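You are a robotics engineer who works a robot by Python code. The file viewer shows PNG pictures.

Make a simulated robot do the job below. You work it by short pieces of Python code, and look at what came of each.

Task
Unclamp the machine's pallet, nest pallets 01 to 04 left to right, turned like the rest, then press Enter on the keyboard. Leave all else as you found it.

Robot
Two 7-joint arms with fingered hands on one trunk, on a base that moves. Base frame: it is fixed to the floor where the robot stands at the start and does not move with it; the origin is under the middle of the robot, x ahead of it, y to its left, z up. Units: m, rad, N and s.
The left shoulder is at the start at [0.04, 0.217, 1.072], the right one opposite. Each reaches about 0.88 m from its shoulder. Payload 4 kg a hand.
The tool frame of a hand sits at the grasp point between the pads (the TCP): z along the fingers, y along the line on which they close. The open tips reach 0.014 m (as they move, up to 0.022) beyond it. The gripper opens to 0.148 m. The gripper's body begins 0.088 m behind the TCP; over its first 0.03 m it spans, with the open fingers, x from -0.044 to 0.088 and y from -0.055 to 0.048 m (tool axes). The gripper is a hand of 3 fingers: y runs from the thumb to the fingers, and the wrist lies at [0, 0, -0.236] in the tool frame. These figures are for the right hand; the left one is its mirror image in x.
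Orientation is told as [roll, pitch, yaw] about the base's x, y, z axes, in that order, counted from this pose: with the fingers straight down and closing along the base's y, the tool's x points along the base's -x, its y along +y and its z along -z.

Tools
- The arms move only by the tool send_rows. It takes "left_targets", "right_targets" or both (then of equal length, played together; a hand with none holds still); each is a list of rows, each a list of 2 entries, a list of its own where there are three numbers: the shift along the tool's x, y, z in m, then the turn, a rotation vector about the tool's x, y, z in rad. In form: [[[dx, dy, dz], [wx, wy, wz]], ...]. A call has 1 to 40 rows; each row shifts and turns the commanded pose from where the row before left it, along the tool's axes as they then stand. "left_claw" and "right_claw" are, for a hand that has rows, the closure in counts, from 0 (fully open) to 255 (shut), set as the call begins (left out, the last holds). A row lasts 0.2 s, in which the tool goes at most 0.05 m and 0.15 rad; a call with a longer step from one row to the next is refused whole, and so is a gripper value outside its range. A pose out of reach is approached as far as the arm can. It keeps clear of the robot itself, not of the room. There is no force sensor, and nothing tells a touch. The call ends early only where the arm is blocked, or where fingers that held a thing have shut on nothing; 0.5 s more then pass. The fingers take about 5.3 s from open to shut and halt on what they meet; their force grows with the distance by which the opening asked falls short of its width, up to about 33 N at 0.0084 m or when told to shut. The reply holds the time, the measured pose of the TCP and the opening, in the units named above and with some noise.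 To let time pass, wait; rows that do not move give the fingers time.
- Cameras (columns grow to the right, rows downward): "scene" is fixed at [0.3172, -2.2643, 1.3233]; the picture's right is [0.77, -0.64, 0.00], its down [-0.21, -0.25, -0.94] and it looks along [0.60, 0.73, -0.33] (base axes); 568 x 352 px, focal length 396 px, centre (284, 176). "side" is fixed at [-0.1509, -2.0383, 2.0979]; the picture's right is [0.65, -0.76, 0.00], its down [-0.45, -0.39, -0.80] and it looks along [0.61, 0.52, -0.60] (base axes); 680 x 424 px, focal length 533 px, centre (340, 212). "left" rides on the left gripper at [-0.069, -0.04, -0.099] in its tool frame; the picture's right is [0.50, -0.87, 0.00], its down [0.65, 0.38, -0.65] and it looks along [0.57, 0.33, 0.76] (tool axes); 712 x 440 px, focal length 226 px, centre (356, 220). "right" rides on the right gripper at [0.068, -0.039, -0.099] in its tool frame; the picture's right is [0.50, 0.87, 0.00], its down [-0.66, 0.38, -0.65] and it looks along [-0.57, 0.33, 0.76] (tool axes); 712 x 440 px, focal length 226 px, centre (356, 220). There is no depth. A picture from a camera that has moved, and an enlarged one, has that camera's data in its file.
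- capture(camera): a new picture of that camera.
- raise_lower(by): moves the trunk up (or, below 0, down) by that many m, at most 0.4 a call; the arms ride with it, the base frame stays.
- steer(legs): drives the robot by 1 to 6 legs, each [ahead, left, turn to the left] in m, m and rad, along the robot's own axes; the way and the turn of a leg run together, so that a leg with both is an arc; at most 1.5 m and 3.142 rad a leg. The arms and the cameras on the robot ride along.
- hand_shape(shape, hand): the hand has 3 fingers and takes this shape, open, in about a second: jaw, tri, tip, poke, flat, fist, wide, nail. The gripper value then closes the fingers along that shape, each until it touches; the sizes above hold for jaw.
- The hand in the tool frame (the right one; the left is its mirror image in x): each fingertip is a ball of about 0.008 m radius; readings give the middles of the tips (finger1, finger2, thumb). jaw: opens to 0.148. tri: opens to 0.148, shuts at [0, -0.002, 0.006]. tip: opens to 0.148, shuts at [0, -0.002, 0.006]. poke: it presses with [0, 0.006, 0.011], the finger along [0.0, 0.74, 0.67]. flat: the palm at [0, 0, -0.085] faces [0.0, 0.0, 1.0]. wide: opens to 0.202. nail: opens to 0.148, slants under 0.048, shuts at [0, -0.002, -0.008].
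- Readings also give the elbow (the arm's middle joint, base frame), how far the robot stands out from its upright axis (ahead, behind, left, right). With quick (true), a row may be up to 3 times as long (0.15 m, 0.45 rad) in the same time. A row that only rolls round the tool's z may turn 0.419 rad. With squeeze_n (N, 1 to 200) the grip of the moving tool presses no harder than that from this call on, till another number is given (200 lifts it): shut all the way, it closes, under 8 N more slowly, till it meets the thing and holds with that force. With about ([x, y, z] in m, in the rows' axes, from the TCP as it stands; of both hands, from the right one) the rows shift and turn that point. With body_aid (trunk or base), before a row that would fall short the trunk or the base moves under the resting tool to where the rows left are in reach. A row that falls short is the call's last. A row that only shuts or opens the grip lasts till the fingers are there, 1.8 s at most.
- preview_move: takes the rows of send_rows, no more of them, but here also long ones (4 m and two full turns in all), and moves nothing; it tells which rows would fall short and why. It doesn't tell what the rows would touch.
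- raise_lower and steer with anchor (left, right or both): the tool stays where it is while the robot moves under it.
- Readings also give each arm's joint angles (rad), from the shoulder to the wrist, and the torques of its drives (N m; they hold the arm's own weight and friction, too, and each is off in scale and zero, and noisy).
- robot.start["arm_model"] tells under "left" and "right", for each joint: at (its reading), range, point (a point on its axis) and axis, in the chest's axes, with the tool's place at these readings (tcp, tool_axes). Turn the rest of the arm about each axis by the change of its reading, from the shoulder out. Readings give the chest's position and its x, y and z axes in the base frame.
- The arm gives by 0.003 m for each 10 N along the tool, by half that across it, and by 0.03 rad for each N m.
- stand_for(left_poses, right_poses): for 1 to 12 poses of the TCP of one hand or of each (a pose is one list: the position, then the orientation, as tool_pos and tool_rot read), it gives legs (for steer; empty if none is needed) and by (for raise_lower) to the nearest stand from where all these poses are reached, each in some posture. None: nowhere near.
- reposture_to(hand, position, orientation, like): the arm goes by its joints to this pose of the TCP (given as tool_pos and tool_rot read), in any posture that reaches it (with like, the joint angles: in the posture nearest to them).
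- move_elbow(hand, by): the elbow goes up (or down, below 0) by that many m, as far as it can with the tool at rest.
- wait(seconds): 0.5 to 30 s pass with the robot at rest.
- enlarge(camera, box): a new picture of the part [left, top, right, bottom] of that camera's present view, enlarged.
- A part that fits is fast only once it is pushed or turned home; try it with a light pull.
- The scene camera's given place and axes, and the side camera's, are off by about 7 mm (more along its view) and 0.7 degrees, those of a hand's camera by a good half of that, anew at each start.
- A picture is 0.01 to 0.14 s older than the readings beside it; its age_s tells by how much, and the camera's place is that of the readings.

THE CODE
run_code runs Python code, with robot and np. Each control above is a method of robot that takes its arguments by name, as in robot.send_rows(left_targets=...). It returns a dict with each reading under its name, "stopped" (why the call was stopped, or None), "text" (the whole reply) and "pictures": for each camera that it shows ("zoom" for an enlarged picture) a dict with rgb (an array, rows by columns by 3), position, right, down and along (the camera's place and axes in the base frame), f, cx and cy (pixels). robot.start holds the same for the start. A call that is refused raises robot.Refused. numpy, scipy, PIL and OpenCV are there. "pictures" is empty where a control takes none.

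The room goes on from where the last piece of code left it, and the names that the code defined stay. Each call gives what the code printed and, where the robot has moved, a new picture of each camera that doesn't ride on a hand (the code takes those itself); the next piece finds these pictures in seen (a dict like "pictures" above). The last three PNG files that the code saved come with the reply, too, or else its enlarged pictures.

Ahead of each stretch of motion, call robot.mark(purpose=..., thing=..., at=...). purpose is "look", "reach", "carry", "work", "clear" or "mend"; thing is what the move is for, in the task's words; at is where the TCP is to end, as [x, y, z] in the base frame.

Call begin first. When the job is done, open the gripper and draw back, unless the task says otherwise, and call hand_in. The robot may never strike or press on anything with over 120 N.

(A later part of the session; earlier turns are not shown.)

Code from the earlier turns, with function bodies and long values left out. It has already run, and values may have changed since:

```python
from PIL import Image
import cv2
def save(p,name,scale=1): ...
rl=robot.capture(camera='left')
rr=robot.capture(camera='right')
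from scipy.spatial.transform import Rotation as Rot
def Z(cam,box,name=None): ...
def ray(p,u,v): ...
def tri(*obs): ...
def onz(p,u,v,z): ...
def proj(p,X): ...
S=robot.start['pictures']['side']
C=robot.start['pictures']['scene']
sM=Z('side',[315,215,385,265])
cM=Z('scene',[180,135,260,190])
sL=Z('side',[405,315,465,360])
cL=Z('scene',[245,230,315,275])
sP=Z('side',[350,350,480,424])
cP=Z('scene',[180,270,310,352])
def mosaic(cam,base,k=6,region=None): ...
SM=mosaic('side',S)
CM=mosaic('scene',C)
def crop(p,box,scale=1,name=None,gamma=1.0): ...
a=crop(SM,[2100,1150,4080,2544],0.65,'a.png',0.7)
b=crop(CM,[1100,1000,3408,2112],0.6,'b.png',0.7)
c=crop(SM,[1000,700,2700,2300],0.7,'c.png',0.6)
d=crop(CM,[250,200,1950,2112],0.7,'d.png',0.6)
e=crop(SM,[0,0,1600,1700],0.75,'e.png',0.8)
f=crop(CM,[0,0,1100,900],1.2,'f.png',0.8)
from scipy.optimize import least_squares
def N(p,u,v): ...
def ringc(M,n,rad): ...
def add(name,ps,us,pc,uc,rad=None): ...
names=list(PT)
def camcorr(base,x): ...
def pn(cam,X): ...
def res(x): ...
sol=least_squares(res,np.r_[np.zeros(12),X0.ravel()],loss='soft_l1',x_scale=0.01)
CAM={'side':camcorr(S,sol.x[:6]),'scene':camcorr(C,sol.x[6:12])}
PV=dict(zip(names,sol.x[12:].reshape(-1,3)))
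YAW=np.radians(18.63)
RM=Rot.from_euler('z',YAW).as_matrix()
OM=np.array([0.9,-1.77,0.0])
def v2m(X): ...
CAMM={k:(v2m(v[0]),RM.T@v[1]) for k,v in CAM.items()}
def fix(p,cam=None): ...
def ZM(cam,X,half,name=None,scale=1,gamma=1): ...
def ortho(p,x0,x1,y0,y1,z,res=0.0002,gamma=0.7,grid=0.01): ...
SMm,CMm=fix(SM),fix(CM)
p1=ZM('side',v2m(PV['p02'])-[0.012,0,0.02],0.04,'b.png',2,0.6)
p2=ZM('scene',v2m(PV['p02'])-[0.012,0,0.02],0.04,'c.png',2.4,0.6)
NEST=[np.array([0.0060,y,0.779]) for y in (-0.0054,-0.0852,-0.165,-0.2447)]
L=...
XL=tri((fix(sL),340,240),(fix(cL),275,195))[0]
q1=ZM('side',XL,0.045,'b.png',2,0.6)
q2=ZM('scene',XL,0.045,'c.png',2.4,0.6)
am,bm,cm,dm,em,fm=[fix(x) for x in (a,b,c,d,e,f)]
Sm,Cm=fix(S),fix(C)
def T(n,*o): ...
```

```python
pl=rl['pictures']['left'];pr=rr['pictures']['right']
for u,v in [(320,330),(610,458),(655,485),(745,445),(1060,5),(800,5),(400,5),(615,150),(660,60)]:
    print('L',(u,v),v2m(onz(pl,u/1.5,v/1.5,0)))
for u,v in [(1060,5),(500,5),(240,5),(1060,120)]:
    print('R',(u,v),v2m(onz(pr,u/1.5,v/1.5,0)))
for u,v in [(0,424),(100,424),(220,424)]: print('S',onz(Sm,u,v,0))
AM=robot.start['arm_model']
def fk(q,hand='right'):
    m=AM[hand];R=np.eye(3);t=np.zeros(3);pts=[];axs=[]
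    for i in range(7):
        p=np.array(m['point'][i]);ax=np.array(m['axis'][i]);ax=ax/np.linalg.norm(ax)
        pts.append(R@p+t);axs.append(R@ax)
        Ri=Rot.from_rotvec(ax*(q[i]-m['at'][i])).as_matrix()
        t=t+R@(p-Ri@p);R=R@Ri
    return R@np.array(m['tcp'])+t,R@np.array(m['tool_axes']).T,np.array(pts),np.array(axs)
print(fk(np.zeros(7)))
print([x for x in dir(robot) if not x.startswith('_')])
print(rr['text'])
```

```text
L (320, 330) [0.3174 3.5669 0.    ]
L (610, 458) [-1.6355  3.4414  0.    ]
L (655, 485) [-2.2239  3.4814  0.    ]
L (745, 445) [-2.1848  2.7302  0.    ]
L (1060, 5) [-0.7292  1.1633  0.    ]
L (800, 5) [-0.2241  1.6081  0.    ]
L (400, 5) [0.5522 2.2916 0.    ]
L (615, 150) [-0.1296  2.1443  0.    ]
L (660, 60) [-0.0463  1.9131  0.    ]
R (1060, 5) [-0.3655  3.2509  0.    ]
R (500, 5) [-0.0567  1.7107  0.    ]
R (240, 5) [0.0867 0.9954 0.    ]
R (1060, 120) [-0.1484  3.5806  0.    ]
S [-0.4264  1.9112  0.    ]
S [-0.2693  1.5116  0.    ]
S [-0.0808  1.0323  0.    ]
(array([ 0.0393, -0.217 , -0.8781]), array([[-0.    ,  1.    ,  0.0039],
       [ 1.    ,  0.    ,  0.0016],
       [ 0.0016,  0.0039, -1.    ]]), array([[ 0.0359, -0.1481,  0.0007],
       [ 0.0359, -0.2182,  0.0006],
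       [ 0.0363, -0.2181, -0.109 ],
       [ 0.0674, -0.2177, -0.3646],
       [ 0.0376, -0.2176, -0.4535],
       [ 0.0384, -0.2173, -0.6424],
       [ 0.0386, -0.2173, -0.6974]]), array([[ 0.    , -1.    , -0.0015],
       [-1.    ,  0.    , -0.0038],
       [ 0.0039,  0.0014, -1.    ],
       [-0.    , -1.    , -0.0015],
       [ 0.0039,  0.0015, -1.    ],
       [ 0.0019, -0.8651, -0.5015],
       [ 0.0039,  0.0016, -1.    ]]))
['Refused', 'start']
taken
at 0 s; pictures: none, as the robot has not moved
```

```python
SIM=dict(R=RM.copy(),t=OM.copy(),s=1.0)
def m2b(X): return SIM['s']*np.asarray(X)@SIM['R'].T+SIM['t']
def b2m(X): return (np.asarray(X)-SIM['t'])@SIM['R']/SIM['s']
ST=dict(robot.start)
def upd(r,show=True):
    for k,v in r.items():
        if k!='pictures': ST[k]=v
    if show: print(r['text'])
    return r
def leg_to(xm,ym,hm,frm=None):
    x,y,h=ST['robot x, y, heading'] if frm is None else frm
    tgt=m2b([xm,ym,0.8]);ht=np.radians(hm)+np.arctan2(SIM['R'][1,0],SIM['R'][0,0]);th=ht-h
    d=Rot.from_euler('z',-(h+th/2)).apply([tgt[0]-x,tgt[1]-y,0])[:2]/np.sinc(th/2/np.pi)
    return [float(d[0]),float(d[1]),float(th)],(tgt[0],tgt[1],ht)
def tcp_after(st,hand='right'):
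    x,y,h=ST['robot x, y, heading'];p=np.array(ST[hand+'_tool_pos'])-[x,y,0]
    return (Rot.from_euler('z',st[2]-h).apply(p)+[st[0],st[1],0]).tolist()
leg,st=leg_to(-0.70,0.55,0);print(leg,st)
robot.mark(purpose='reach',thing="clamp key on the machine's pendant",at=tcp_after(st))
upd(robot.steer(legs=[leg]))
rr=robot.capture(camera='right');save(rr['pictures']['right'],'r.png',1.5)
```

```text
[-0.18030426816886852, -1.4697242033015367, 0.32315483964654357] (np.float64(0.06097857486055169), np.float64(-1.4724381607850743), np.float64(0.32515483964654357))
t: 7.4
left_tool_pos: [0.3247, -1.0055, 1.1125]
left_tool_rot: [-0.004, 0.0, 0.322]
left_finger_gap: 0.1479
left_shape: jaw
left_fingertips: [[-0.0703, 0.0406, 0.0062], [0.0715, 0.0408, 0.0055], [-0.0001, -0.0823, 0.0063]]
left_joint angles: [2.36, 0.99, -1.752, 1.716, -2.126, 2.604, -1.845]
left_joint torques: [11.52, -6.79, 8.5, -1.85, 0.16, 0.02, 0.17]
left_elbow: [0.0865, -0.9179, 1.229]
right_tool_pos: [0.4201, -1.3504, 1.2153]
right_tool_rot: [-0.002, 0.004, 0.321]
right_finger_gap: 0.148
right_shape: jaw
right_fingertips: [[0.0716, 0.0407, 0.0068], [-0.0707, 0.0409, 0.0064], [0.0002, -0.0822, 0.0059]]
right_joint angles: [2.354, 0.173, -1.466, 1.312, -1.854, 2.538, 1.885]
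right_joint torques: [13.28, 3.17, 3.98, -3.09, 0.1, 0.1, -0.03]
right_elbow: [0.4131, -1.6084, 1.3314]
trunk travel left (down, up): [-0.242, 0.264]
robot x, y, heading: [0.0554, -1.465, 0.32]
stands out: [0.496, 0.276, 0.58, 0.315]
chest position: [0.0573, -1.4591, 1.0722]
chest axes: [[0.9487, 0.3163, -0.0038], [-0.3163, 0.9487, -0.0022], [0.003, 0.0033, 1.0]]
at 7 s; pictures: scene, side, r.png
```

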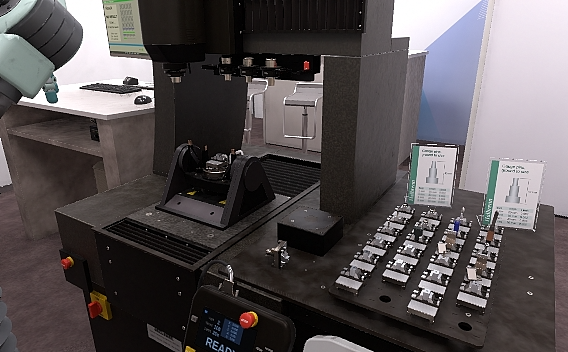

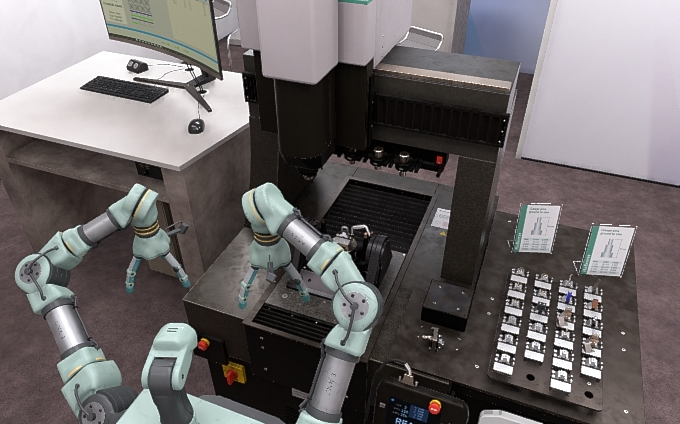

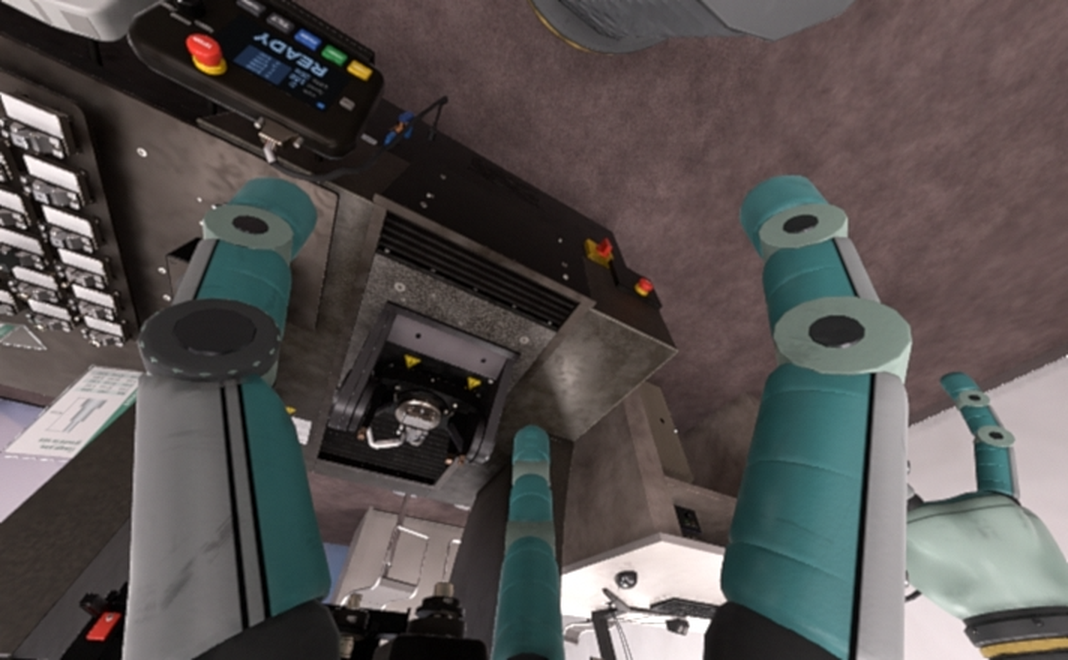

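```python
ST1=dict(ST)
k1=Z('right',[80,0,280,120]);Image.fromarray(k1['rgb']).rotate(180).resize((1424,880),Image.LANCZOS).save('a.png')
h1=crop(fix(Z('side',[190,175,410,312])),[0,0,680,424],2,'b.png')
h2=crop(fix(Z('scene',[0,40,110,110])),[0,0,568,352],2,'c.png')
```

```text
at 7 s; pictures: a.png, b.png, c.png
```

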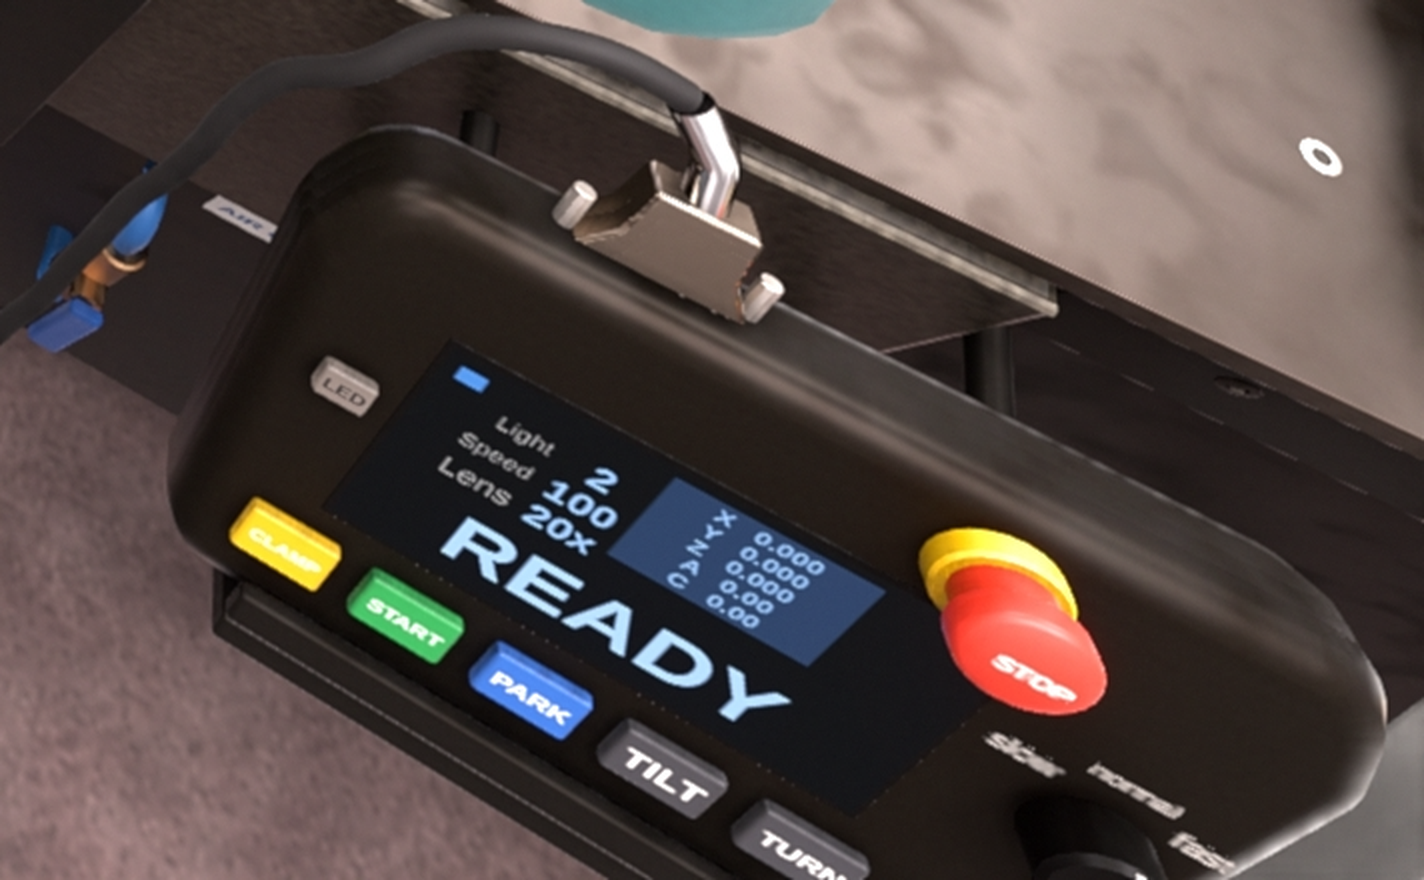

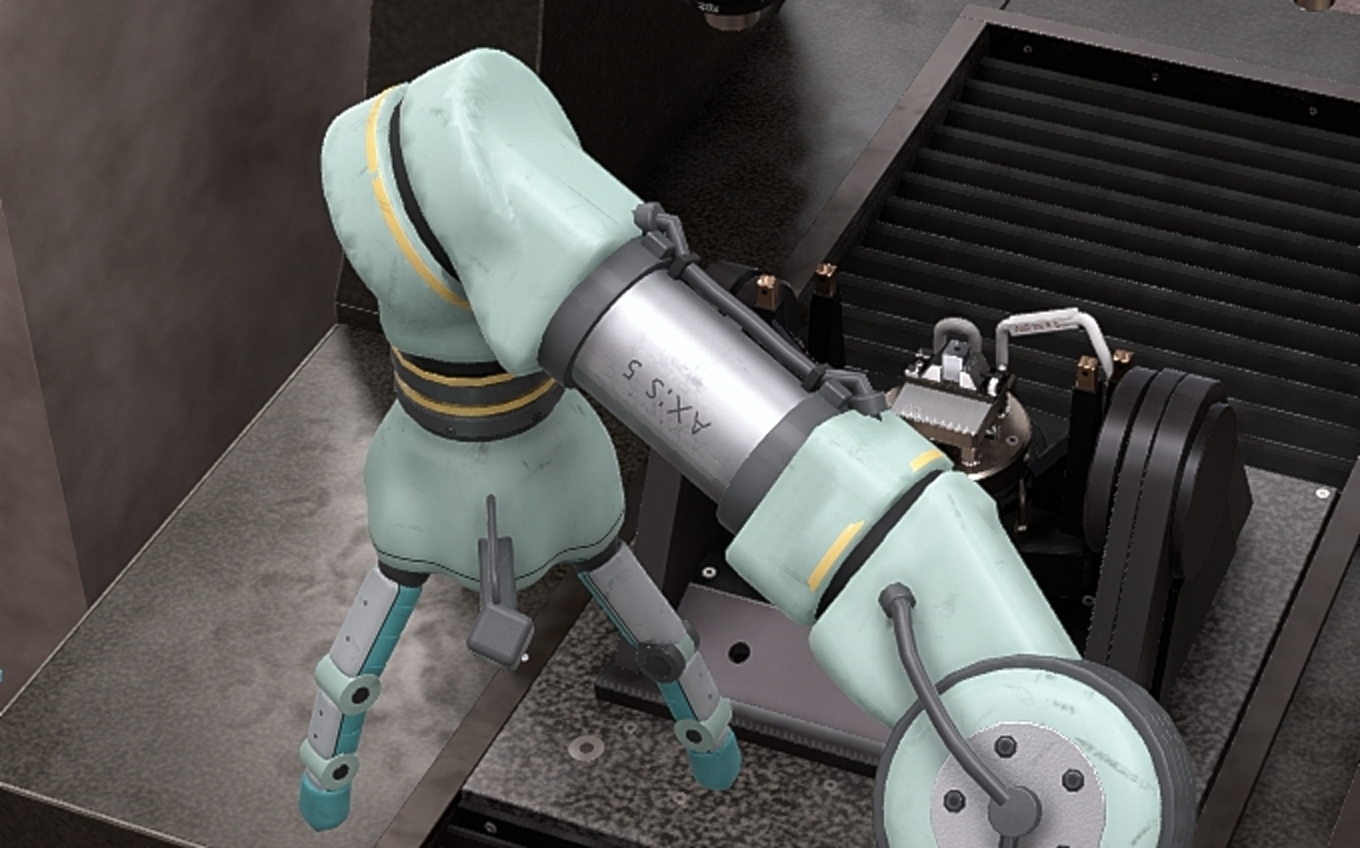

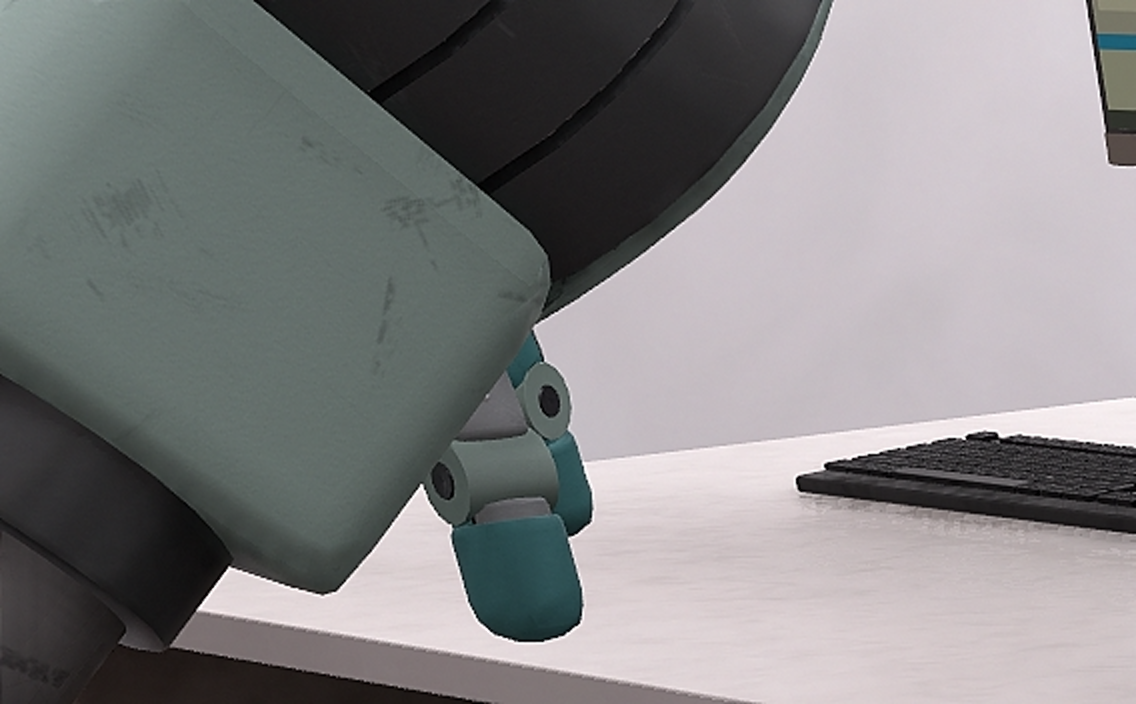

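```python
LM={k:v2m(v) for k,v in PV.items()}
R0T=np.diag([-1.,1,-1])
def toolR(rpy): return Rot.from_euler('xyz',rpy).as_matrix()@R0T
def rpy_of(R): return Rot.from_matrix(R@R0T).as_euler('xyz')
def camR(p):
    U,_,Vt=np.linalg.svd(np.stack([p['right'],p['down'],p['along']],1));return U@Vt
def pnp(obs,cam0):
    X=np.array([o[0] for o in obs]);n=np.array([o[1] for o in obs])
    def f_(x): return ((pn((cam0[0]+x[:3],cam0[1]@Rot.from_rotvec(x[3:]).as_matrix()),X)-n)*1356).ravel()
    s=least_squares(f_,np.zeros(6),loss='soft_l1',x_scale=0.01)
    return (cam0[0]+s.x[:3],cam0[1]@Rot.from_rotvec(s.x[3:]).as_matrix()),f_(s.x).reshape(-1,2)
def withcam(p,cam):
    q=dict(p);q.update(position=cam[0],right=cam[1][:,0],down=cam[1][:,1],along=cam[1][:,2]);return q
pr=rr['pictures']['right']
cam_nom=(b2m(pr['position']),SIM['R'].T@camR(pr))
pk={'t1':(141,152),'g2':(400,287),'g1':(524,339),'h2':(418,335),'h1':(484,360),'mc':(677,350),'f4':(423,205),'f5':(429,194),'f1':(566,276),'f2':(563,262),'d1':(661,535)}
cam,e_=pnp([(LM[k],N(pr,(u+.5)/1.5,(v+.5)/1.5)) for k,(u,v) in pk.items()],cam_nom);print(cam[0],cam_nom[0],e_.round(0).tolist())
def ZH(cam,X,halfpx=36.7,hand='right'):
    n=pn(cam,np.array(X));u=356+226.2*n[0];v=220+226.2*n[1];w=halfpx*712/440
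    u=np.clip(u,w,712-w);v=np.clip(v,halfpx,440-halfpx)
    return withcam(Z(hand,[u-w,v-halfpx,u+w,v+halfpx]),cam)
RAD={'t1':.0055,'t2':.0055,'t3':.0055,'t4':.0055,'t5':.0055,'t6':.003,'t7':.003,'n1':.0052,'b1':.0036,'b2':.0036,'b3':.0036,'b4':.0036,'f1':.005,'f2':.005,'f3':.005,'f4':.005,'f5':.005,'g1':.011,'g2':.011,'g3':.005}
def rings(cam,keys,name='a.png',hand='right'):
    obs=[];tiles=[]
    for k in keys:
        z=ZH(cam,LM[k],hand=hand);n=pn(cam,LM[k]);dep=((LM[k]-cam[0])@cam[1])[2]
        rad=int(RAD[k]/dep*z['f']*1.5*np.sqrt(1+n@n))+5
        try: n2=ringc(z,n,rad)
        except Exception as ex: print(k,'fail');continue
        obs.append((LM[k],n2,k));u,v=z['cx']+z['f']*n2[0],z['cy']+z['f']*n2[1]
        t=cv2.resize(cv2.getRectSubPix(z['rgb'],(2*rad+1,2*rad+1),(float(u-.5),float(v-.5))),(161,161),interpolation=cv2.INTER_CUBIC);cv2.drawMarker(t,(80,80),(255,0,0),0,12);cv2.putText(t,k,(2,12),0,.5,(0,255,0));tiles.append(t)
    if name and tiles: Image.fromarray(np.hstack(tiles)).save(name)
    return obs
ob=rings(cam,['t1','t2','t3','f1','f2','f3','f4','f5'])
cam,e_=pnp(ob,cam);print(cam[0],e_.round(1).tolist())
z1=crop(ZH(cam,LM['d1']),[0,0,712,440],1,'b.png');z2=crop(ZH(cam,LM['mtop']-[0,0,.05]),[0,0,712,440],1.5,'c.png',0.7)
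```

```text
[-0.3984  0.5138  1.2926] [-0.3877  0.5135  1.3148] [[-1.0, 8.0], [-0.0, -0.0], [-0.0, -0.0], [3.0, 0.0], [-2.0, -4.0], [1.0, -2.0], [0.0, -2.0], [2.0, 3.0], [-1.0, -1.0], [6.0, 7.0], [-8.0, 3.0]]
[-0.3828  0.5169  1.3024] [[-0.2, -0.2], [0.1, 0.1], [0.2, 0.2], [-0.1, 0.1], [-0.2, 0.0], [-0.1, 0.1], [0.1, -0.2], [0.2, 0.0]]
at 7 s; pictures: a.png, b.png, c.png
```

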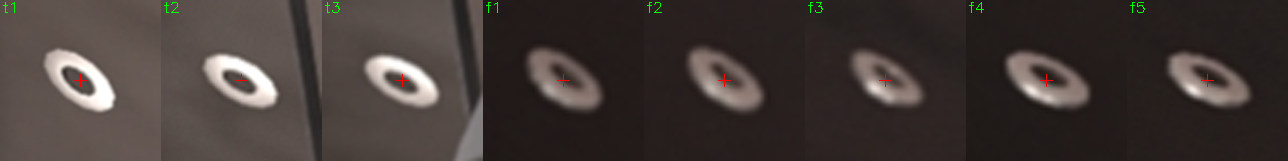

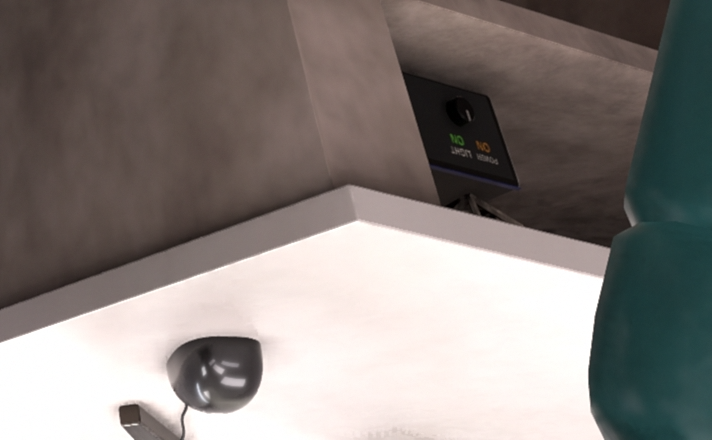

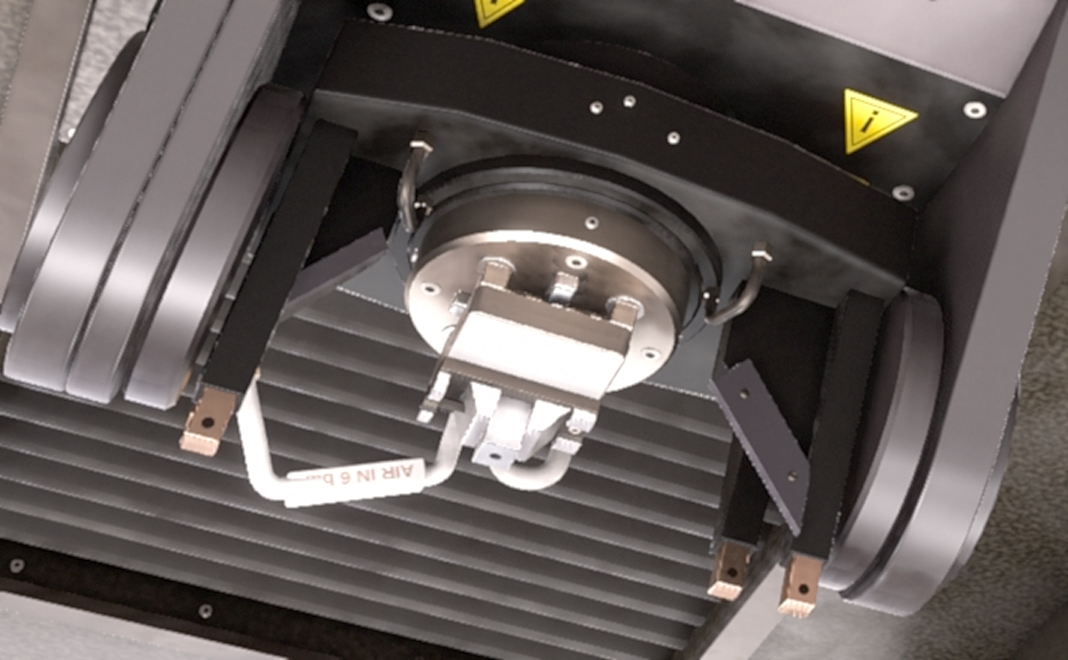

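```python
HE=[]  # hand-eye data
def toolpose(st=None,hand='right'):
    st=ST if st is None else st
    return np.array(st[hand+'_tool_pos']),toolR(st[hand+'_tool_rot'])
HE.append(dict(st=dict(ST),nom=(np.array(pr['position']),camR(pr)),cam=cam))
cam1=cam
def rot180(p,scale=1,name=None,gamma=1):
    H,W=p['rgb'].shape[:2];q=dict(p);q.update(rgb=p['rgb'][::-1,::-1].copy(),right=-np.array(p['right']),down=-np.array(p['down']),cx=W-p['cx'],cy=H-p['cy'])
    return crop(q,[0,0,W,H],scale,name,gamma)
k1m=rot180(withcam(k1,cam),2)
sPm,cPm=fix(sP),fix(cP)
PP=[T('blue',(k1m,471,378),(sPm,222.5,298),(cPm,117,178)),T('boxTL',(k1m,678,478),(sPm,319,322),(cPm,196,207)),T('boxBL',(k1m,608,553),(sPm,303,388),(cPm,179,282)),T('boxBR',(k1m,809,667),(sPm,400,418),(cPm,260,322)),T('scrTL',(k1m,451,342),(sPm,210,275),(cPm,108,155))]
PP=np.array(PP);pc=PP.mean(0);nn=np.linalg.svd(PP-pc)[2][2];nn*=np.sign(nn[2]);print(nn)
LED=T('LED',(k1m,344,393),(sPm,167,327),(cPm,63,211));print((LED-pc)@nn)
def onplane(p,u,v,p0,n):
    o,d=ray(p,u,v);return o+d*((p0-o)@n)/(d@n)
for n_,(u,v) in dict(clamp=(284,553),cTL=(243,514),cTR=(338,565),cBR=(317,592),cBL=(229,540),start=(405,622),park=(530,699),tilt=(665,778),trayL=(214,632),trayM=(650,880)).items(): print(n_,onplane(k1m,u,v,LED,nn))
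print(T('clampTL',(k1m,243,514),(cPm,31,330)))
print(Rot.from_matrix(cam_nom[1].T@cam[1]).as_rotvec(),Rot.from_matrix(cam[1]@cam_nom[1].T).as_rotvec())
w1=rot180(withcam(Z('right',[0,0,130,80]),cam),1.5,'a.png',0.7)
w2=rot180(withcam(Z('right',[215,50,325,118]),cam),1.5,'b.png',0.6)
p,R=toolpose();tips=b2m(p+np.array(ST['right_fingertips'])@R.T);print(tips,proj(h1,tips),proj(h2,tips),proj(h1,b2m(p-0.236*R[:,2])))
```

```text
blue [-0.1658  0.2775  0.709 ] [0.2 0.4 0.2]
boxTL [-0.1643  0.2224  0.7137] [0.4 0.2 0.5]
boxBL [-0.1825  0.2225  0.6776] [0.7 1.4 0.7]
boxBR [-0.1826  0.168   0.6787] [0.1 0.1 0.1]
scrTL [-0.1611  0.2873  0.7174] [0.6 0.7 0.2]
[-0.892   0.0132  0.4518]
LED [-0.182   0.304   0.6876] [0.2 0.5 0.3]
0.005186422049288768
clamp [-0.2168  0.2896  0.6193]
cTL [-0.214   0.3055  0.6244]
cTR [-0.2131  0.2759  0.6269]
cBR [-0.2204  0.2756  0.6125]
cBL [-0.2205  0.3042  0.6116]
start [-0.2163  0.252   0.6212]
park [-0.217   0.2139  0.6211]
tilt [-0.2169  0.1755  0.6224]
trayL [-0.2403  0.2912  0.5728]
trayM [-0.2367  0.1587  0.5838]
clampTL [-0.2133  0.3059  0.6279] [1.6 1.6]
[-0.2133  0.3059  0.6279]
[ 0.0038 -0.0044  0.0027] [-0.0032  0.0025 -0.0049]
[[-0.3922  0.5919  1.2087]
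 [-0.2499  0.5915  1.2085]
 [-0.3213  0.4687  1.2096]] [[320.7589 814.2579]
 [502.5501 566.6625]
 [709.8562 770.4747]] [[-277.7734  579.1783]
 [ 505.5577  485.9393]
 [ 483.7209  575.2011]] [[455.5263 191.3126]]
at 7 s; pictures: a.png, b.png
```

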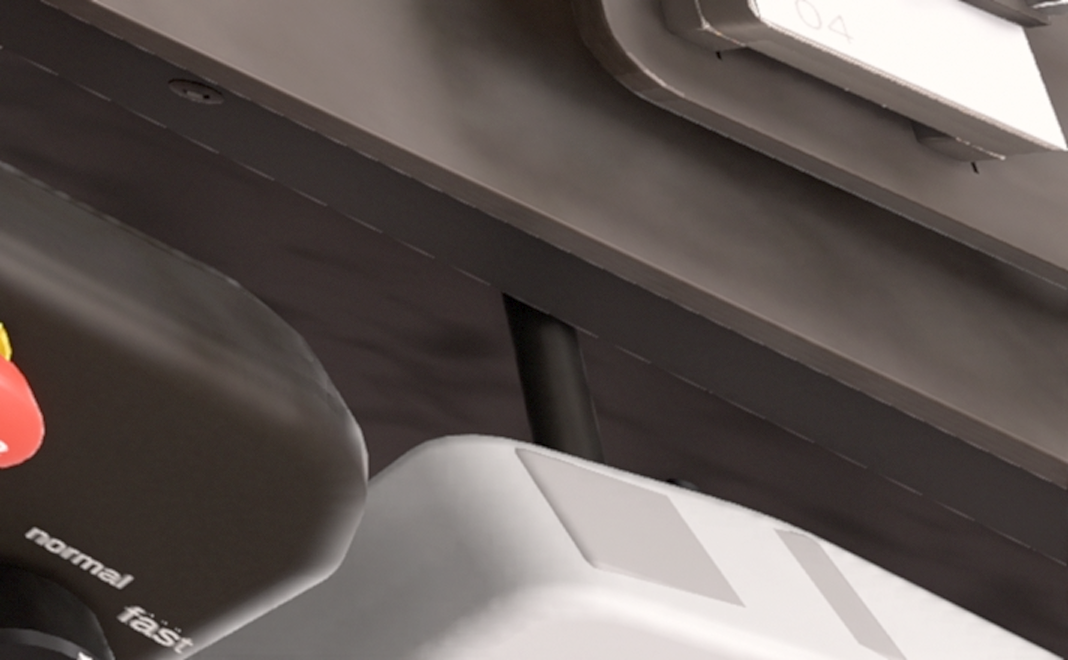

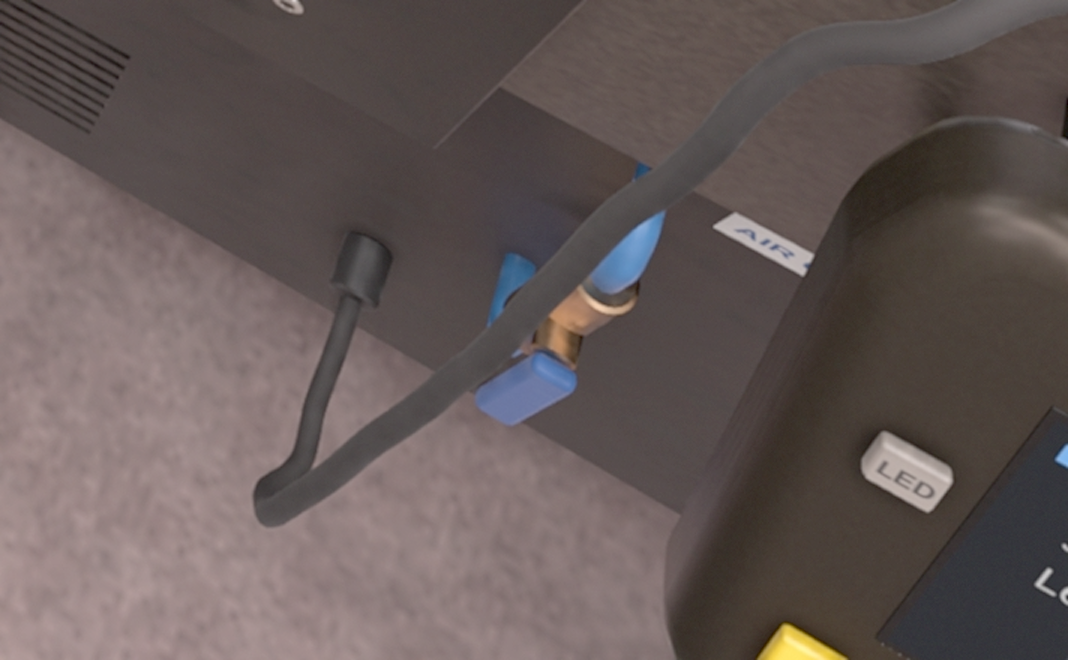

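```python
th=T('thumb',(h1,718,769),(h2,526,590));print(th-tips[2])
from scipy.spatial.transform import Slerp
from scipy.interpolate import CubicSpline
def frame(z,y):
    z=np.array(z,float);z/=np.linalg.norm(z);y=np.array(y,float);y-=z*(y@z);y/=np.linalg.norm(y);return np.stack([np.cross(y,z),y,z],1)
def rows_from(p0,R0,poses):
    rows=[]
    for p,R in poses:
        rows.append([(R0.T@(p-p0)).tolist(),Rot.from_matrix(R0.T@R).as_rotvec().tolist()]);p0,R0=p,R
    return rows
def path(p0,R0,wps,vmax=0.04,wmax=0.13,blend=0.03,ease=True):
    # polyline through waypoints with rounded corners, eased ends
    P=[np.array(p0)]+[np.array(w[0]) for w in wps];Rs=[R0]+[w[1] for w in wps]
    vm=[w[2] if len(w)>2 else vmax for w in wps]
    dur=[max(np.linalg.norm(P[i+1]-P[i])/vm[i],Rot.from_matrix(Rs[i].T@Rs[i+1]).magnitude()/wmax,1e-3) for i in range(len(wps))]
    tt=np.r_[0,np.cumsum(dur)];sl=Slerp(tt,Rot.from_matrix(Rs));P=np.array(P)
    w=2.0 if ease else 0.0
    n=int(np.ceil(tt[-1]+w));out=[]
    for k in range(1,n+1):
        t=k/n*(tt[-1]+w);ts=np.clip(t-np.linspace(0,w,15),0,tt[-1])
        out.append((np.array([np.interp(ts,tt,P[:,j]).mean() for j in range(3)]),sl(ts).mean().as_matrix()))
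    return out
def chest(st=None):
    st=ST if st is None else st
    return np.array(st['chest position']),np.array(st['chest axes']).T
def ik_track(q,poses,ch,hand='right'):
    q=np.array(q,float);lim=np.array(AM[hand]['range']);out=[]
    for p,R in poses:
        pc_=ch[1].T@(p-ch[0]);Rc=ch[1].T@R;q0=q.copy()
        def f_(x):
            a_,b_,_,_=fk(x,hand);return np.r_[(a_-pc_)*100,Rot.from_matrix(b_@Rc.T).as_rotvec()*30,(x-q0)*0.3]
        s=least_squares(f_,np.clip(q,lim[:,0]+1e-3,lim[:,1]-1e-3),bounds=(lim[:,0],lim[:,1]));q=s.x
        out.append((q.copy(),np.linalg.norm(s.fun[:6]),b2m(ch[0]+ch[1]@fk(q,hand)[2][3])))
    return out
# provisional offset between picture frame and base frame
off=0.5*((th-tips[2])+(cam[0]-cam_nom[0]));print(off)
SIM['t']=OM-RM@off
KEY=np.array([-0.2168,0.290,0.620]);KN=np.array([-0.891,0,0.454])
def MB(p,R): return m2b(p),SIM['R']@R
for ydir in ([0,1,0],[1,0,1],[0.5,0.7,0.5]):
    Rk=frame([np.cos(np.radians(42)),0,-np.sin(np.radians(42))],ydir)
    p,R=toolpose();ps=path(p,R,[MB(KEY+0.09*KN,Rk)])
    print(len(ps),robot.preview_move(right_targets=rows_from(p,R,ps))['text'])
    print(ik_track(ST['right_joint angles'],ps,chest())[-1])
```

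```text
thumb [-0.3154  0.4678  1.2058] [0.6 0.6]
[ 0.0058 -0.0009 -0.0038]
[ 0.0053  0.0012 -0.0081]
18 right hand would fall short: row 10, 11, 12, 13, 14, 15, 16, 17, 18 (row 10: joint 4 at its end (1 is at the shoulder); short by 0.019 m and 0.035 rad; another posture of the arm reaches the last pose; with body_aid the robot looks for a place from which the rows are in reach)
right fingertips at the last pose, as now bent (base frame): [[0.469, -1.569, 0.613], [0.558, -1.539, 0.718], [0.553, -1.67, 0.665]]
(array([-0.3487, -0.0045,  0.416 ,  2.2359, -2.8623,  1.2366,  0.7724]), np.float64(6.2460942089218445), array([-0.7577,  0.3363,  0.7123]))
18 right hand would fall short: row 10, 11, 12, 13, 14, 15, 16, 17, 18 (row 10: joint 4, 7 at its end (1 is at the shoulder); short by 0.029 m and 0.087 rad; another posture of the arm reaches the last pose; with body_aid the robot looks for a place from which the rows are in reach)
right fingertips at the last pose, as now bent (base frame): [[0.53, -1.516, 0.696], [0.576, -1.651, 0.696], [0.475, -1.61, 0.604]]
(array([-0.3487, -0.0043,  0.4159,  2.236 , -2.8623,  1.2365,  2.3435]), np.float64(6.248359866615443), array([-0.7577,  0.3362,  0.7123]))
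18 right hand would fall short: row 10, 11, 12, 13, 14, 15, 16, 17, 18 (row 10: joint 4, 7 at its end (1 is at the shoulder); short by 0.026 m and 0.052 rad; another posture of the arm reaches the last pose; with body_aid the robot looks for a place from which the rows are in reach)
right fingertips at the last pose, as now bent (base frame): [[0.488, -1.521, 0.65], [0.584, -1.596, 0.724], [0.509, -1.659, 0.622]]
(array([-0.3487, -0.0045,  0.4159,  2.236 , -2.8623,  1.2365,  1.5623]), np.float64(6.24729333035543), array([-0.7577,  0.3362,  0.7123]))
at 7 s; pictures: scene, side
```

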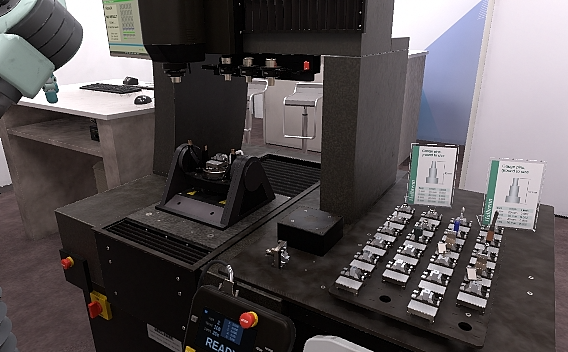

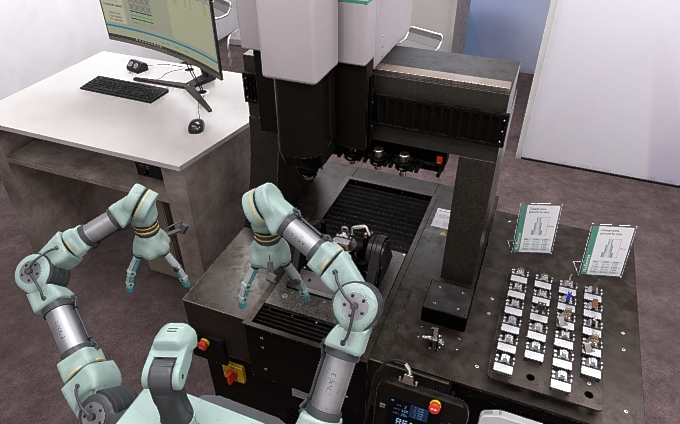

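```python
z0=fk(np.zeros(7));SH=z0[2][1];RT0=np.array([[0,1,0],[1,0,0],[0,0,-1.]])
U0=np.array([0.030,0,-0.3653]);F0=np.array([-0.030,0,-0.2777]);A6=np.array([0,-np.sqrt(3)/2,-0.5]);LIM=np.array(AM['right']['range'])
def rv(a,t): return Rot.from_rotvec(np.array(a,float)*t).as_matrix()
q4g=np.linspace(0.19,2.513,400);dg=np.array([np.linalg.norm(U0+rv([0,-1,0],q)@F0) for q in q4g])
def ik_sw(pc_,Rc,phi,br=1):
    # phi: 0 elbow down, 90 deg out to the right, 180 up
    W=pc_-0.2357*Rc[:,2]-SH;d_=np.linalg.norm(W)
    if not dg[-1]<=d_<=dg[0]: return None
    q4=np.interp(d_,dg[::-1],q4g[::-1]);R4=rv([0,-1,0],q4);w0=U0+R4@F0
    w=W/d_;dn=np.array([-0.3,0,-1.]);dn-=w*(dn@w);dn/=np.linalg.norm(dn);out=np.cross(dn,w)
    el=np.cos(phi)*dn+np.sin(phi)*out
    Ru=frame(w,el)@frame(w0,U0).T
    e=-Rot.from_matrix(Ru).as_euler('YXZ');sols=[]
    Rr=(Ru@R4).T@Rc@RT0.T;c6=(Rr[2,2]-0.25)/0.75
    if c6<-1: return None
    q6=br*np.arccos(min(c6,1));R6=rv(A6,q6);v=R6[:,2];t=Rr[:,2]
    q5=-(np.arctan2(t[1],t[0])-np.arctan2(v[1],v[0]));R7=(rv([0,0,-1],q5)@R6).T@Rr;q7=-np.arctan2(R7[1,0],R7[0,0])
    wr=lambda x:(x+np.pi)%(2*np.pi)-np.pi
    for ee in (e,wr(np.array([e[0]+np.pi,np.pi-e[1],e[2]+np.pi]))):
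        q=np.r_[ee,q4,wr(q5),q6,q7];sols.append((np.minimum(q-LIM[:,0],LIM[:,1]-q).min(),q))
    m,q=max(sols,key=lambda s:s[0])
    return m,q,SH+Ru@U0,d_
def chestM(x,y,h,z=1.064): return np.array([x,y,z]),rv([0,0,1],np.radians(h))
def scan(pM,RM_,ch,phis=(20,45,70,95,120,145),br=1):
    for ph in phis:
        s=ik_sw(ch[1].T@(pM-ch[0]),ch[1].T@RM_,np.radians(ph),br)
        print('  ',ph,None if s is None else ('%.2f'%s[0],s[1].round(2).tolist(),(ch[0]+ch[1]@s[2]).round(2).tolist(),'%.3f'%s[3]))
def chnow():
    c_=chest();return b2m(c_[0]),SIM['R'].T@c_[1]
def toolM(hand='right'):
    p,R=toolpose(hand=hand);return b2m(p),SIM['R'].T@R
print('now',ST['right_joint angles']);scan(*toolM(),chnow())
for ydir in ([0,1,0],[1,0,1]):
    Rk=frame([np.cos(np.radians(42)),0,-np.sin(np.radians(42))],ydir);print('key',ydir);scan(KEY+0.03*KN,Rk,chnow())
for nm,yd in (('thumb front',[1,0,0]),('thumb right',[0,1,0]),('thumb back',[-1,0,0])):
    print(nm);scan(NEST[1]+[0,0,0.02],frame([0,0,-1],yd),chestM(-0.52,0.15,0),phis=(20,45,70,95,120))
```

```text
now [2.354, 0.173, -1.466, 1.312, -1.854, 2.538, 1.885]
   20 None
   45 None
   70 None
   95 None
   120 ('0.28', [2.33, 0.16, -1.43, 1.3, -1.91, 2.58, 1.86], [-0.4, 0.32, 1.32], '0.551')
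   145 ('0.41', [2.56, 0.15, -1.84, 1.3, -1.39, 2.21, 1.9], [-0.45, 0.32, 1.37], '0.551')
key [0, 1, 0]
   20 ('-0.03', [-0.15, 0.29, -0.05, 2.14, 2.9, 1.34, 1.41], [-0.68, 0.24, 0.71], '0.368')
   45 ('0.03', [-0.07, 0.61, -0.37, 2.14, 2.83, 1.29, 1.89], [-0.65, 0.14, 0.76], '0.368')
   70 ('0.13', [0.18, 0.89, -0.84, 2.14, 2.74, 1.29, 2.37], [-0.6, 0.08, 0.83], '0.368')
   95 ('0.19', [0.72, 1.01, -1.56, 2.14, 2.64, 1.33, 2.82], [-0.52, 0.05, 0.9], '0.368')
   120 ('-0.05', [1.25, 0.89, -2.29, 2.14, 2.55, 1.42, -3.05], [-0.43, 0.08, 0.97], '0.368')
   145 ('-0.19', [1.52, 0.62, -2.76, 2.14, 2.5, 1.52, -2.65], [-0.36, 0.14, 1.02], '0.368')
key [1, 0, 1]
   20 ('-0.03', [-0.15, 0.29, -0.05, 2.14, 2.9, 1.34, 2.98], [-0.68, 0.24, 0.71], '0.368')
   45 ('0.03', [-0.07, 0.61, -0.37, 2.14, 2.83, 1.29, -2.82], [-0.65, 0.14, 0.76], '0.368')
   70 ('0.13', [0.18, 0.89, -0.84, 2.14, 2.74, 1.29, -2.35], [-0.6, 0.08, 0.83], '0.368')
   95 ('0.22', [0.72, 1.01, -1.56, 2.14, 2.64, 1.33, -1.9], [-0.52, 0.05, 0.9], '0.368')
   120 ('0.28', [1.25, 0.89, -2.29, 2.14, 2.55, 1.42, -1.48], [-0.43, 0.08, 0.97], '0.368')
   145 ('-0.19', [1.52, 0.62, -2.76, 2.14, 2.5, 1.52, -1.08], [-0.36, 0.14, 1.02], '0.368')
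thumb front
   20 None
   45 None
   70 ('-0.10', [1.24, 0.67, -1.13, 1.62, -2.65, 2.27, -3.1], [-0.19, -0.27, 0.98], '0.491')
   95 ('0.23', [1.59, 0.71, -1.7, 1.62, -2.1, 1.75, -2.78], [-0.19, -0.28, 1.07], '0.491')
   120 ('0.33', [1.91, 0.6, -2.23, 1.62, -1.65, 1.31, -2.65], [-0.18, -0.26, 1.15], '0.491')
thumb right
   20 None
   45 None
   70 ('0.22', [1.24, 0.67, -1.13, 1.62, -2.65, 2.27, 1.61], [-0.19, -0.27, 0.98], '0.491')
   95 ('0.76', [1.59, 0.71, -1.7, 1.62, -2.1, 1.75, 1.94], [-0.19, -0.28, 1.07], '0.491')
   120 ('0.33', [1.91, 0.6, -2.23, 1.62, -1.65, 1.31, 2.06], [-0.18, -0.26, 1.15], '0.491')
thumb back
   20 None
   45 None
   70 ('0.22', [1.24, 0.67, -1.13, 1.62, -2.65, 2.27, 0.04], [-0.19, -0.27, 0.98], '0.491')
   95 ('0.76', [1.59, 0.71, -1.7, 1.62, -2.1, 1.75, 0.37], [-0.19, -0.28, 1.07], '0.491')
   120 ('0.33', [1.91, 0.6, -2.23, 1.62, -1.65, 1.31, 0.49], [-0.18, -0.26, 1.15], '0.491')
at 7 s; pictures: none, as the robot has not moved
```

```python
yawL=np.arctan2(0.2264-0.2185,0.0709-0.0196);print(np.degrees(yawL))
RL=np.stack([-np.array([np.cos(yawL),np.sin(yawL),0]),[0,0,-1.],np.array([np.sin(yawL),-np.cos(yawL),0])],1);print(np.linalg.det(RL))
PL=np.array([0.0241,0.1935,0.7988])-RL@np.array([0.0268,-0.0266,0.0255]);print(PL,RL.T@(np.array([0.0419,0.2417,0.7728])-PL),RL.T@(np.array([0.0322,0.1765,0.778])-PL),RL.T@(np.array([0.0709,0.2264,0.7988])-PL))
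thv=np.radians(32);Gv=frame([0,np.sin(thv),-np.cos(thv)],[0,np.cos(thv),np.sin(thv)])
def Gs(t): t=np.radians(t);return frame([np.sin(t),0,-np.cos(t)],[1,0,0])
chB=chestM(-0.52,0.10,0);chA=chestM(-0.44,0.75,0)
for br in (1,-1):
    print('BRANCH',br)
    ph=(45,70,95,120,145)
    print('n1');scan(NEST[0]+[-0.007,0,0.02],Gs(5),chB,ph,br)
    print('n4');scan(NEST[3]+[-0.007,0,0.02],Gs(5),chB,ph,br)
    print('lying');scan(PL+RL@[0.014,-0.01,0.035],RL@Gv,chB,ph,br)
    print('n3 vise');scan(NEST[2]+[0.014,-0.01,0.035],Gv,chB,ph,br)
    print('mach');scan(np.array([0.243,0.598,0.905]),Gs(15),chA,ph,br)
    print('key');scan(KEY+0.03*KN,frame([np.cos(np.radians(55)),0.1,-np.sin(np.radians(55))],[1,0,0]),chnow(),ph,br)
```

```text
8.754554789155947
0.9999999999999999
[0.0467 0.2228 0.7722] [ 0.0019 -0.0006 -0.0194] [ 0.0214 -0.0058  0.0435] [-0.0245 -0.0266  0.0001]
BRANCH 1
n1
   45 None
   70 ('0.05', [1.22, 0.41, -1.14, 1.69, -2.81, 2.33, -2.87], [-0.15, -0.24, 0.96], '0.477')
   95 ('0.53', [1.53, 0.47, -1.61, 1.69, -2.26, 1.8, -2.48], [-0.14, -0.26, 1.05], '0.477')
   120 ('0.50', [1.83, 0.39, -2.07, 1.69, -1.83, 1.33, -2.29], [-0.14, -0.23, 1.14], '0.477')
   145 ('0.10', [2.05, 0.21, -2.47, 1.69, -1.38, 0.91, -2.27], [-0.15, -0.18, 1.21], '0.477')
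n4
   45 ('-0.13', [0.89, 0.73, -0.54, 1.67, 3.0, 2.71, 2.5], [-0.25, -0.35, 0.91], '0.481')
   70 ('-0.10', [1.2, 0.92, -1.1, 1.67, -2.54, 2.08, 3.1], [-0.25, -0.39, 0.99], '0.481')
   95 ('0.11', [1.67, 0.95, -1.82, 1.67, -2.06, 1.59, -2.9], [-0.25, -0.4, 1.08], '0.481')
   120 ('0.12', [2.04, 0.8, -2.44, 1.67, -1.63, 1.14, -2.78], [-0.24, -0.37, 1.17], '0.481')
   145 ('-0.02', [-0.94, 2.59, 0.26, 1.67, -1.12, 0.76, -2.88], [-0.21, -0.3, 1.23], '0.481')
lying
   45 ('0.55', [0.97, 0.15, -0.79, 1.08, -1.97, 1.57, -1.62], [-0.17, -0.15, 0.88], '0.585')
   70 ('0.65', [1.13, 0.25, -1.21, 1.08, -1.48, 1.26, -1.58], [-0.15, -0.18, 0.92], '0.585')
   95 ('0.68', [1.33, 0.28, -1.66, 1.08, -0.94, 1.02, -1.69], [-0.14, -0.19, 0.98], '0.585')
   120 ('0.47', [1.52, 0.22, -2.1, 1.08, -0.33, 0.91, -1.97], [-0.12, -0.17, 1.03], '0.585')
   145 ('0.06', [1.67, 0.09, -2.51, 1.08, 0.24, 0.97, -2.33], [-0.12, -0.13, 1.08], '0.585')
n3 vise
   45 ('0.48', [0.96, 0.74, -0.58, 1.37, -2.38, 2.19, 1.25], [-0.24, -0.35, 0.92], '0.538')
   70 ('1.02', [1.22, 0.89, -1.14, 1.37, -1.84, 1.74, 1.45], [-0.24, -0.39, 0.99], '0.538')
   95 ('0.76', [1.61, 0.92, -1.81, 1.37, -1.35, 1.38, 1.46], [-0.24, -0.39, 1.07], '0.538')
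   120 ('0.15', [1.92, 0.79, -2.41, 1.37, -0.83, 1.12, 1.29], [-0.22, -0.36, 1.14], '0.538')
   145 ('0.01', [-1.07, 2.56, 0.27, 1.37, -0.26, 1.03, 0.94], [-0.2, -0.31, 1.19], '0.538')
mach
   45 ('-0.15', [1.37, 0.18, -0.73, 1.01, 3.01, 2.36, 2.76], [-0.04, 0.49, 1.01], '0.594')
   70 ('-0.09', [1.52, 0.29, -1.16, 1.01, -2.69, 2.05, 3.09], [-0.05, 0.45, 1.06], '0.594')
   95 ('0.02', [1.7, 0.32, -1.61, 1.01, -2.16, 1.73, -2.98], [-0.05, 0.45, 1.11], '0.594')
   120 ('0.12', [1.89, 0.27, -2.06, 1.01, -1.66, 1.42, -2.89], [-0.06, 0.46, 1.16], '0.594')
   145 ('0.07', [2.03, 0.15, -2.49, 1.01, -1.15, 1.17, -2.93], [-0.07, 0.49, 1.2], '0.594')
key
   45 ('-0.25', [0.05, 0.65, -0.33, 2.11, 3.12, 1.52, -2.96], [-0.62, 0.13, 0.77], '0.377')
   70 ('-0.24', [0.3, 0.93, -0.8, 2.11, -3.1, 1.31, -2.48], [-0.57, 0.07, 0.85], '0.377')
   95 ('-0.28', [0.86, 1.06, -1.56, 2.11, -3.14, 1.13, -1.97], [-0.5, 0.04, 0.93], '0.377')
   120 ('-0.14', [1.43, 0.94, -2.33, 2.11, 3.0, 1.02, -1.42], [-0.43, 0.06, 1.01], '0.377')
   145 ('-0.24', [1.68, 0.66, -2.81, 2.11, 2.78, 1.01, -0.87], [-0.36, 0.13, 1.07], '0.377')
BRANCH -1
n1
   45 None
   70 ('0.53', [1.22, 0.41, -1.14, 1.69, 2.05, -2.33, 2.0], [-0.15, -0.24, 0.96], '0.477')
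   95 ('0.83', [1.53, 0.47, -1.61, 1.69, 2.01, -1.8, 1.79], [-0.14, -0.26, 1.05], '0.477')
   120 ('0.50', [1.83, 0.39, -2.07, 1.69, 2.06, -1.33, 1.6], [-0.14, -0.23, 1.14], '0.477')
   145 ('0.10', [2.05, 0.21, -2.47, 1.69, 2.25, -0.91, 1.35], [-0.15, -0.18, 1.21], '0.477')
n4
   45 ('0.15', [0.89, 0.73, -0.54, 1.67, 2.18, -2.71, 1.68], [-0.25, -0.35, 0.91], '0.481')
   70 ('0.78', [1.2, 0.92, -1.1, 1.67, 2.01, -2.08, 1.37], [-0.25, -0.39, 0.99], '0.481')
   95 ('0.75', [1.67, 0.95, -1.82, 1.67, 2.02, -1.59, 1.19], [-0.25, -0.4, 1.08], '0.481')
   120 ('0.12', [2.04, 0.8, -2.44, 1.67, 2.13, -1.14, 0.98], [-0.24, -0.37, 1.17], '0.481')
   145 ('-0.02', [-0.94, 2.59, 0.26, 1.67, 2.42, -0.76, 0.65], [-0.21, -0.3, 1.23], '0.481')
lying
   45 ('0.55', [0.97, 0.15, -0.79, 1.08, 2.09, -1.57, 2.44], [-0.17, -0.15, 0.88], '0.585')
   70 ('0.50', [1.13, 0.25, -1.21, 1.08, 2.36, -1.26, 2.27], [-0.15, -0.18, 0.92], '0.585')
   95 ('0.11', [1.33, 0.28, -1.66, 1.08, 2.75, -1.02, 2.0], [-0.14, -0.19, 0.98], '0.585')
   120 ('-0.13', [1.52, 0.22, -2.1, 1.08, -2.99, -0.91, 1.65], [-0.12, -0.17, 1.03], '0.585')
   145 ('0.06', [1.67, 0.09, -2.51, 1.08, -2.38, -0.97, 1.33], [-0.12, -0.13, 1.08], '0.585')
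n3 vise
   45 ('0.57', [0.96, 0.74, -0.58, 1.37, 2.3, -2.19, -0.35], [-0.24, -0.35, 0.92], '0.538')
   70 ('0.49', [1.22, 0.89, -1.14, 1.37, 2.37, -1.74, -0.62], [-0.24, -0.39, 0.99], '0.538')
   95 ('0.29', [1.61, 0.92, -1.81, 1.37, 2.57, -1.38, -0.9], [-0.24, -0.39, 1.07], '0.538')
   120 ('-0.06', [1.92, 0.79, -2.41, 1.37, 2.92, -1.12, -1.25], [-0.22, -0.36, 1.14], '0.538')
   145 ('0.01', [-1.07, 2.56, 0.27, 1.37, -2.85, -1.03, -1.65], [-0.2, -0.31, 1.19], '0.538')
mach
   45 ('0.50', [1.37, 0.18, -0.73, 1.01, 1.63, -2.36, 1.38], [-0.04, 0.49, 1.01], '0.594')
   70 ('0.69', [1.52, 0.29, -1.16, 1.01, 1.83, -2.05, 1.32], [-0.05, 0.45, 1.06], '0.594')
   95 ('0.72', [1.7, 0.32, -1.61, 1.01, 2.04, -1.73, 1.22], [-0.05, 0.45, 1.11], '0.594')
   120 ('0.50', [1.89, 0.27, -2.06, 1.01, 2.29, -1.42, 1.07], [-0.06, 0.46, 1.16], '0.594')
   145 ('0.08', [2.03, 0.15, -2.49, 1.01, 2.64, -1.17, 0.85], [-0.07, 0.49, 1.2], '0.594')
key
   45 ('0.40', [0.05, 0.65, -0.33, 2.11, 0.87, -1.52, 1.07], [-0.62, 0.13, 0.77], '0.377')
   70 ('0.40', [0.3, 0.93, -0.8, 2.11, 0.77, -1.31, 1.4], [-0.57, 0.07, 0.85], '0.377')
   95 ('0.40', [0.86, 1.06, -1.56, 2.11, 0.62, -1.13, 1.79], [-0.5, 0.04, 0.93], '0.377')
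   120 ('0.23', [1.43, 0.94, -2.33, 2.11, 0.4, -1.02, 2.27], [-0.43, 0.06, 1.01], '0.377')
   145 ('-0.24', [1.68, 0.66, -2.81, 2.11, 0.18, -1.01, 2.81], [-0.36, 0.13, 1.07], '0.377')
at 7 s; pictures: none, as the robot has not moved
```

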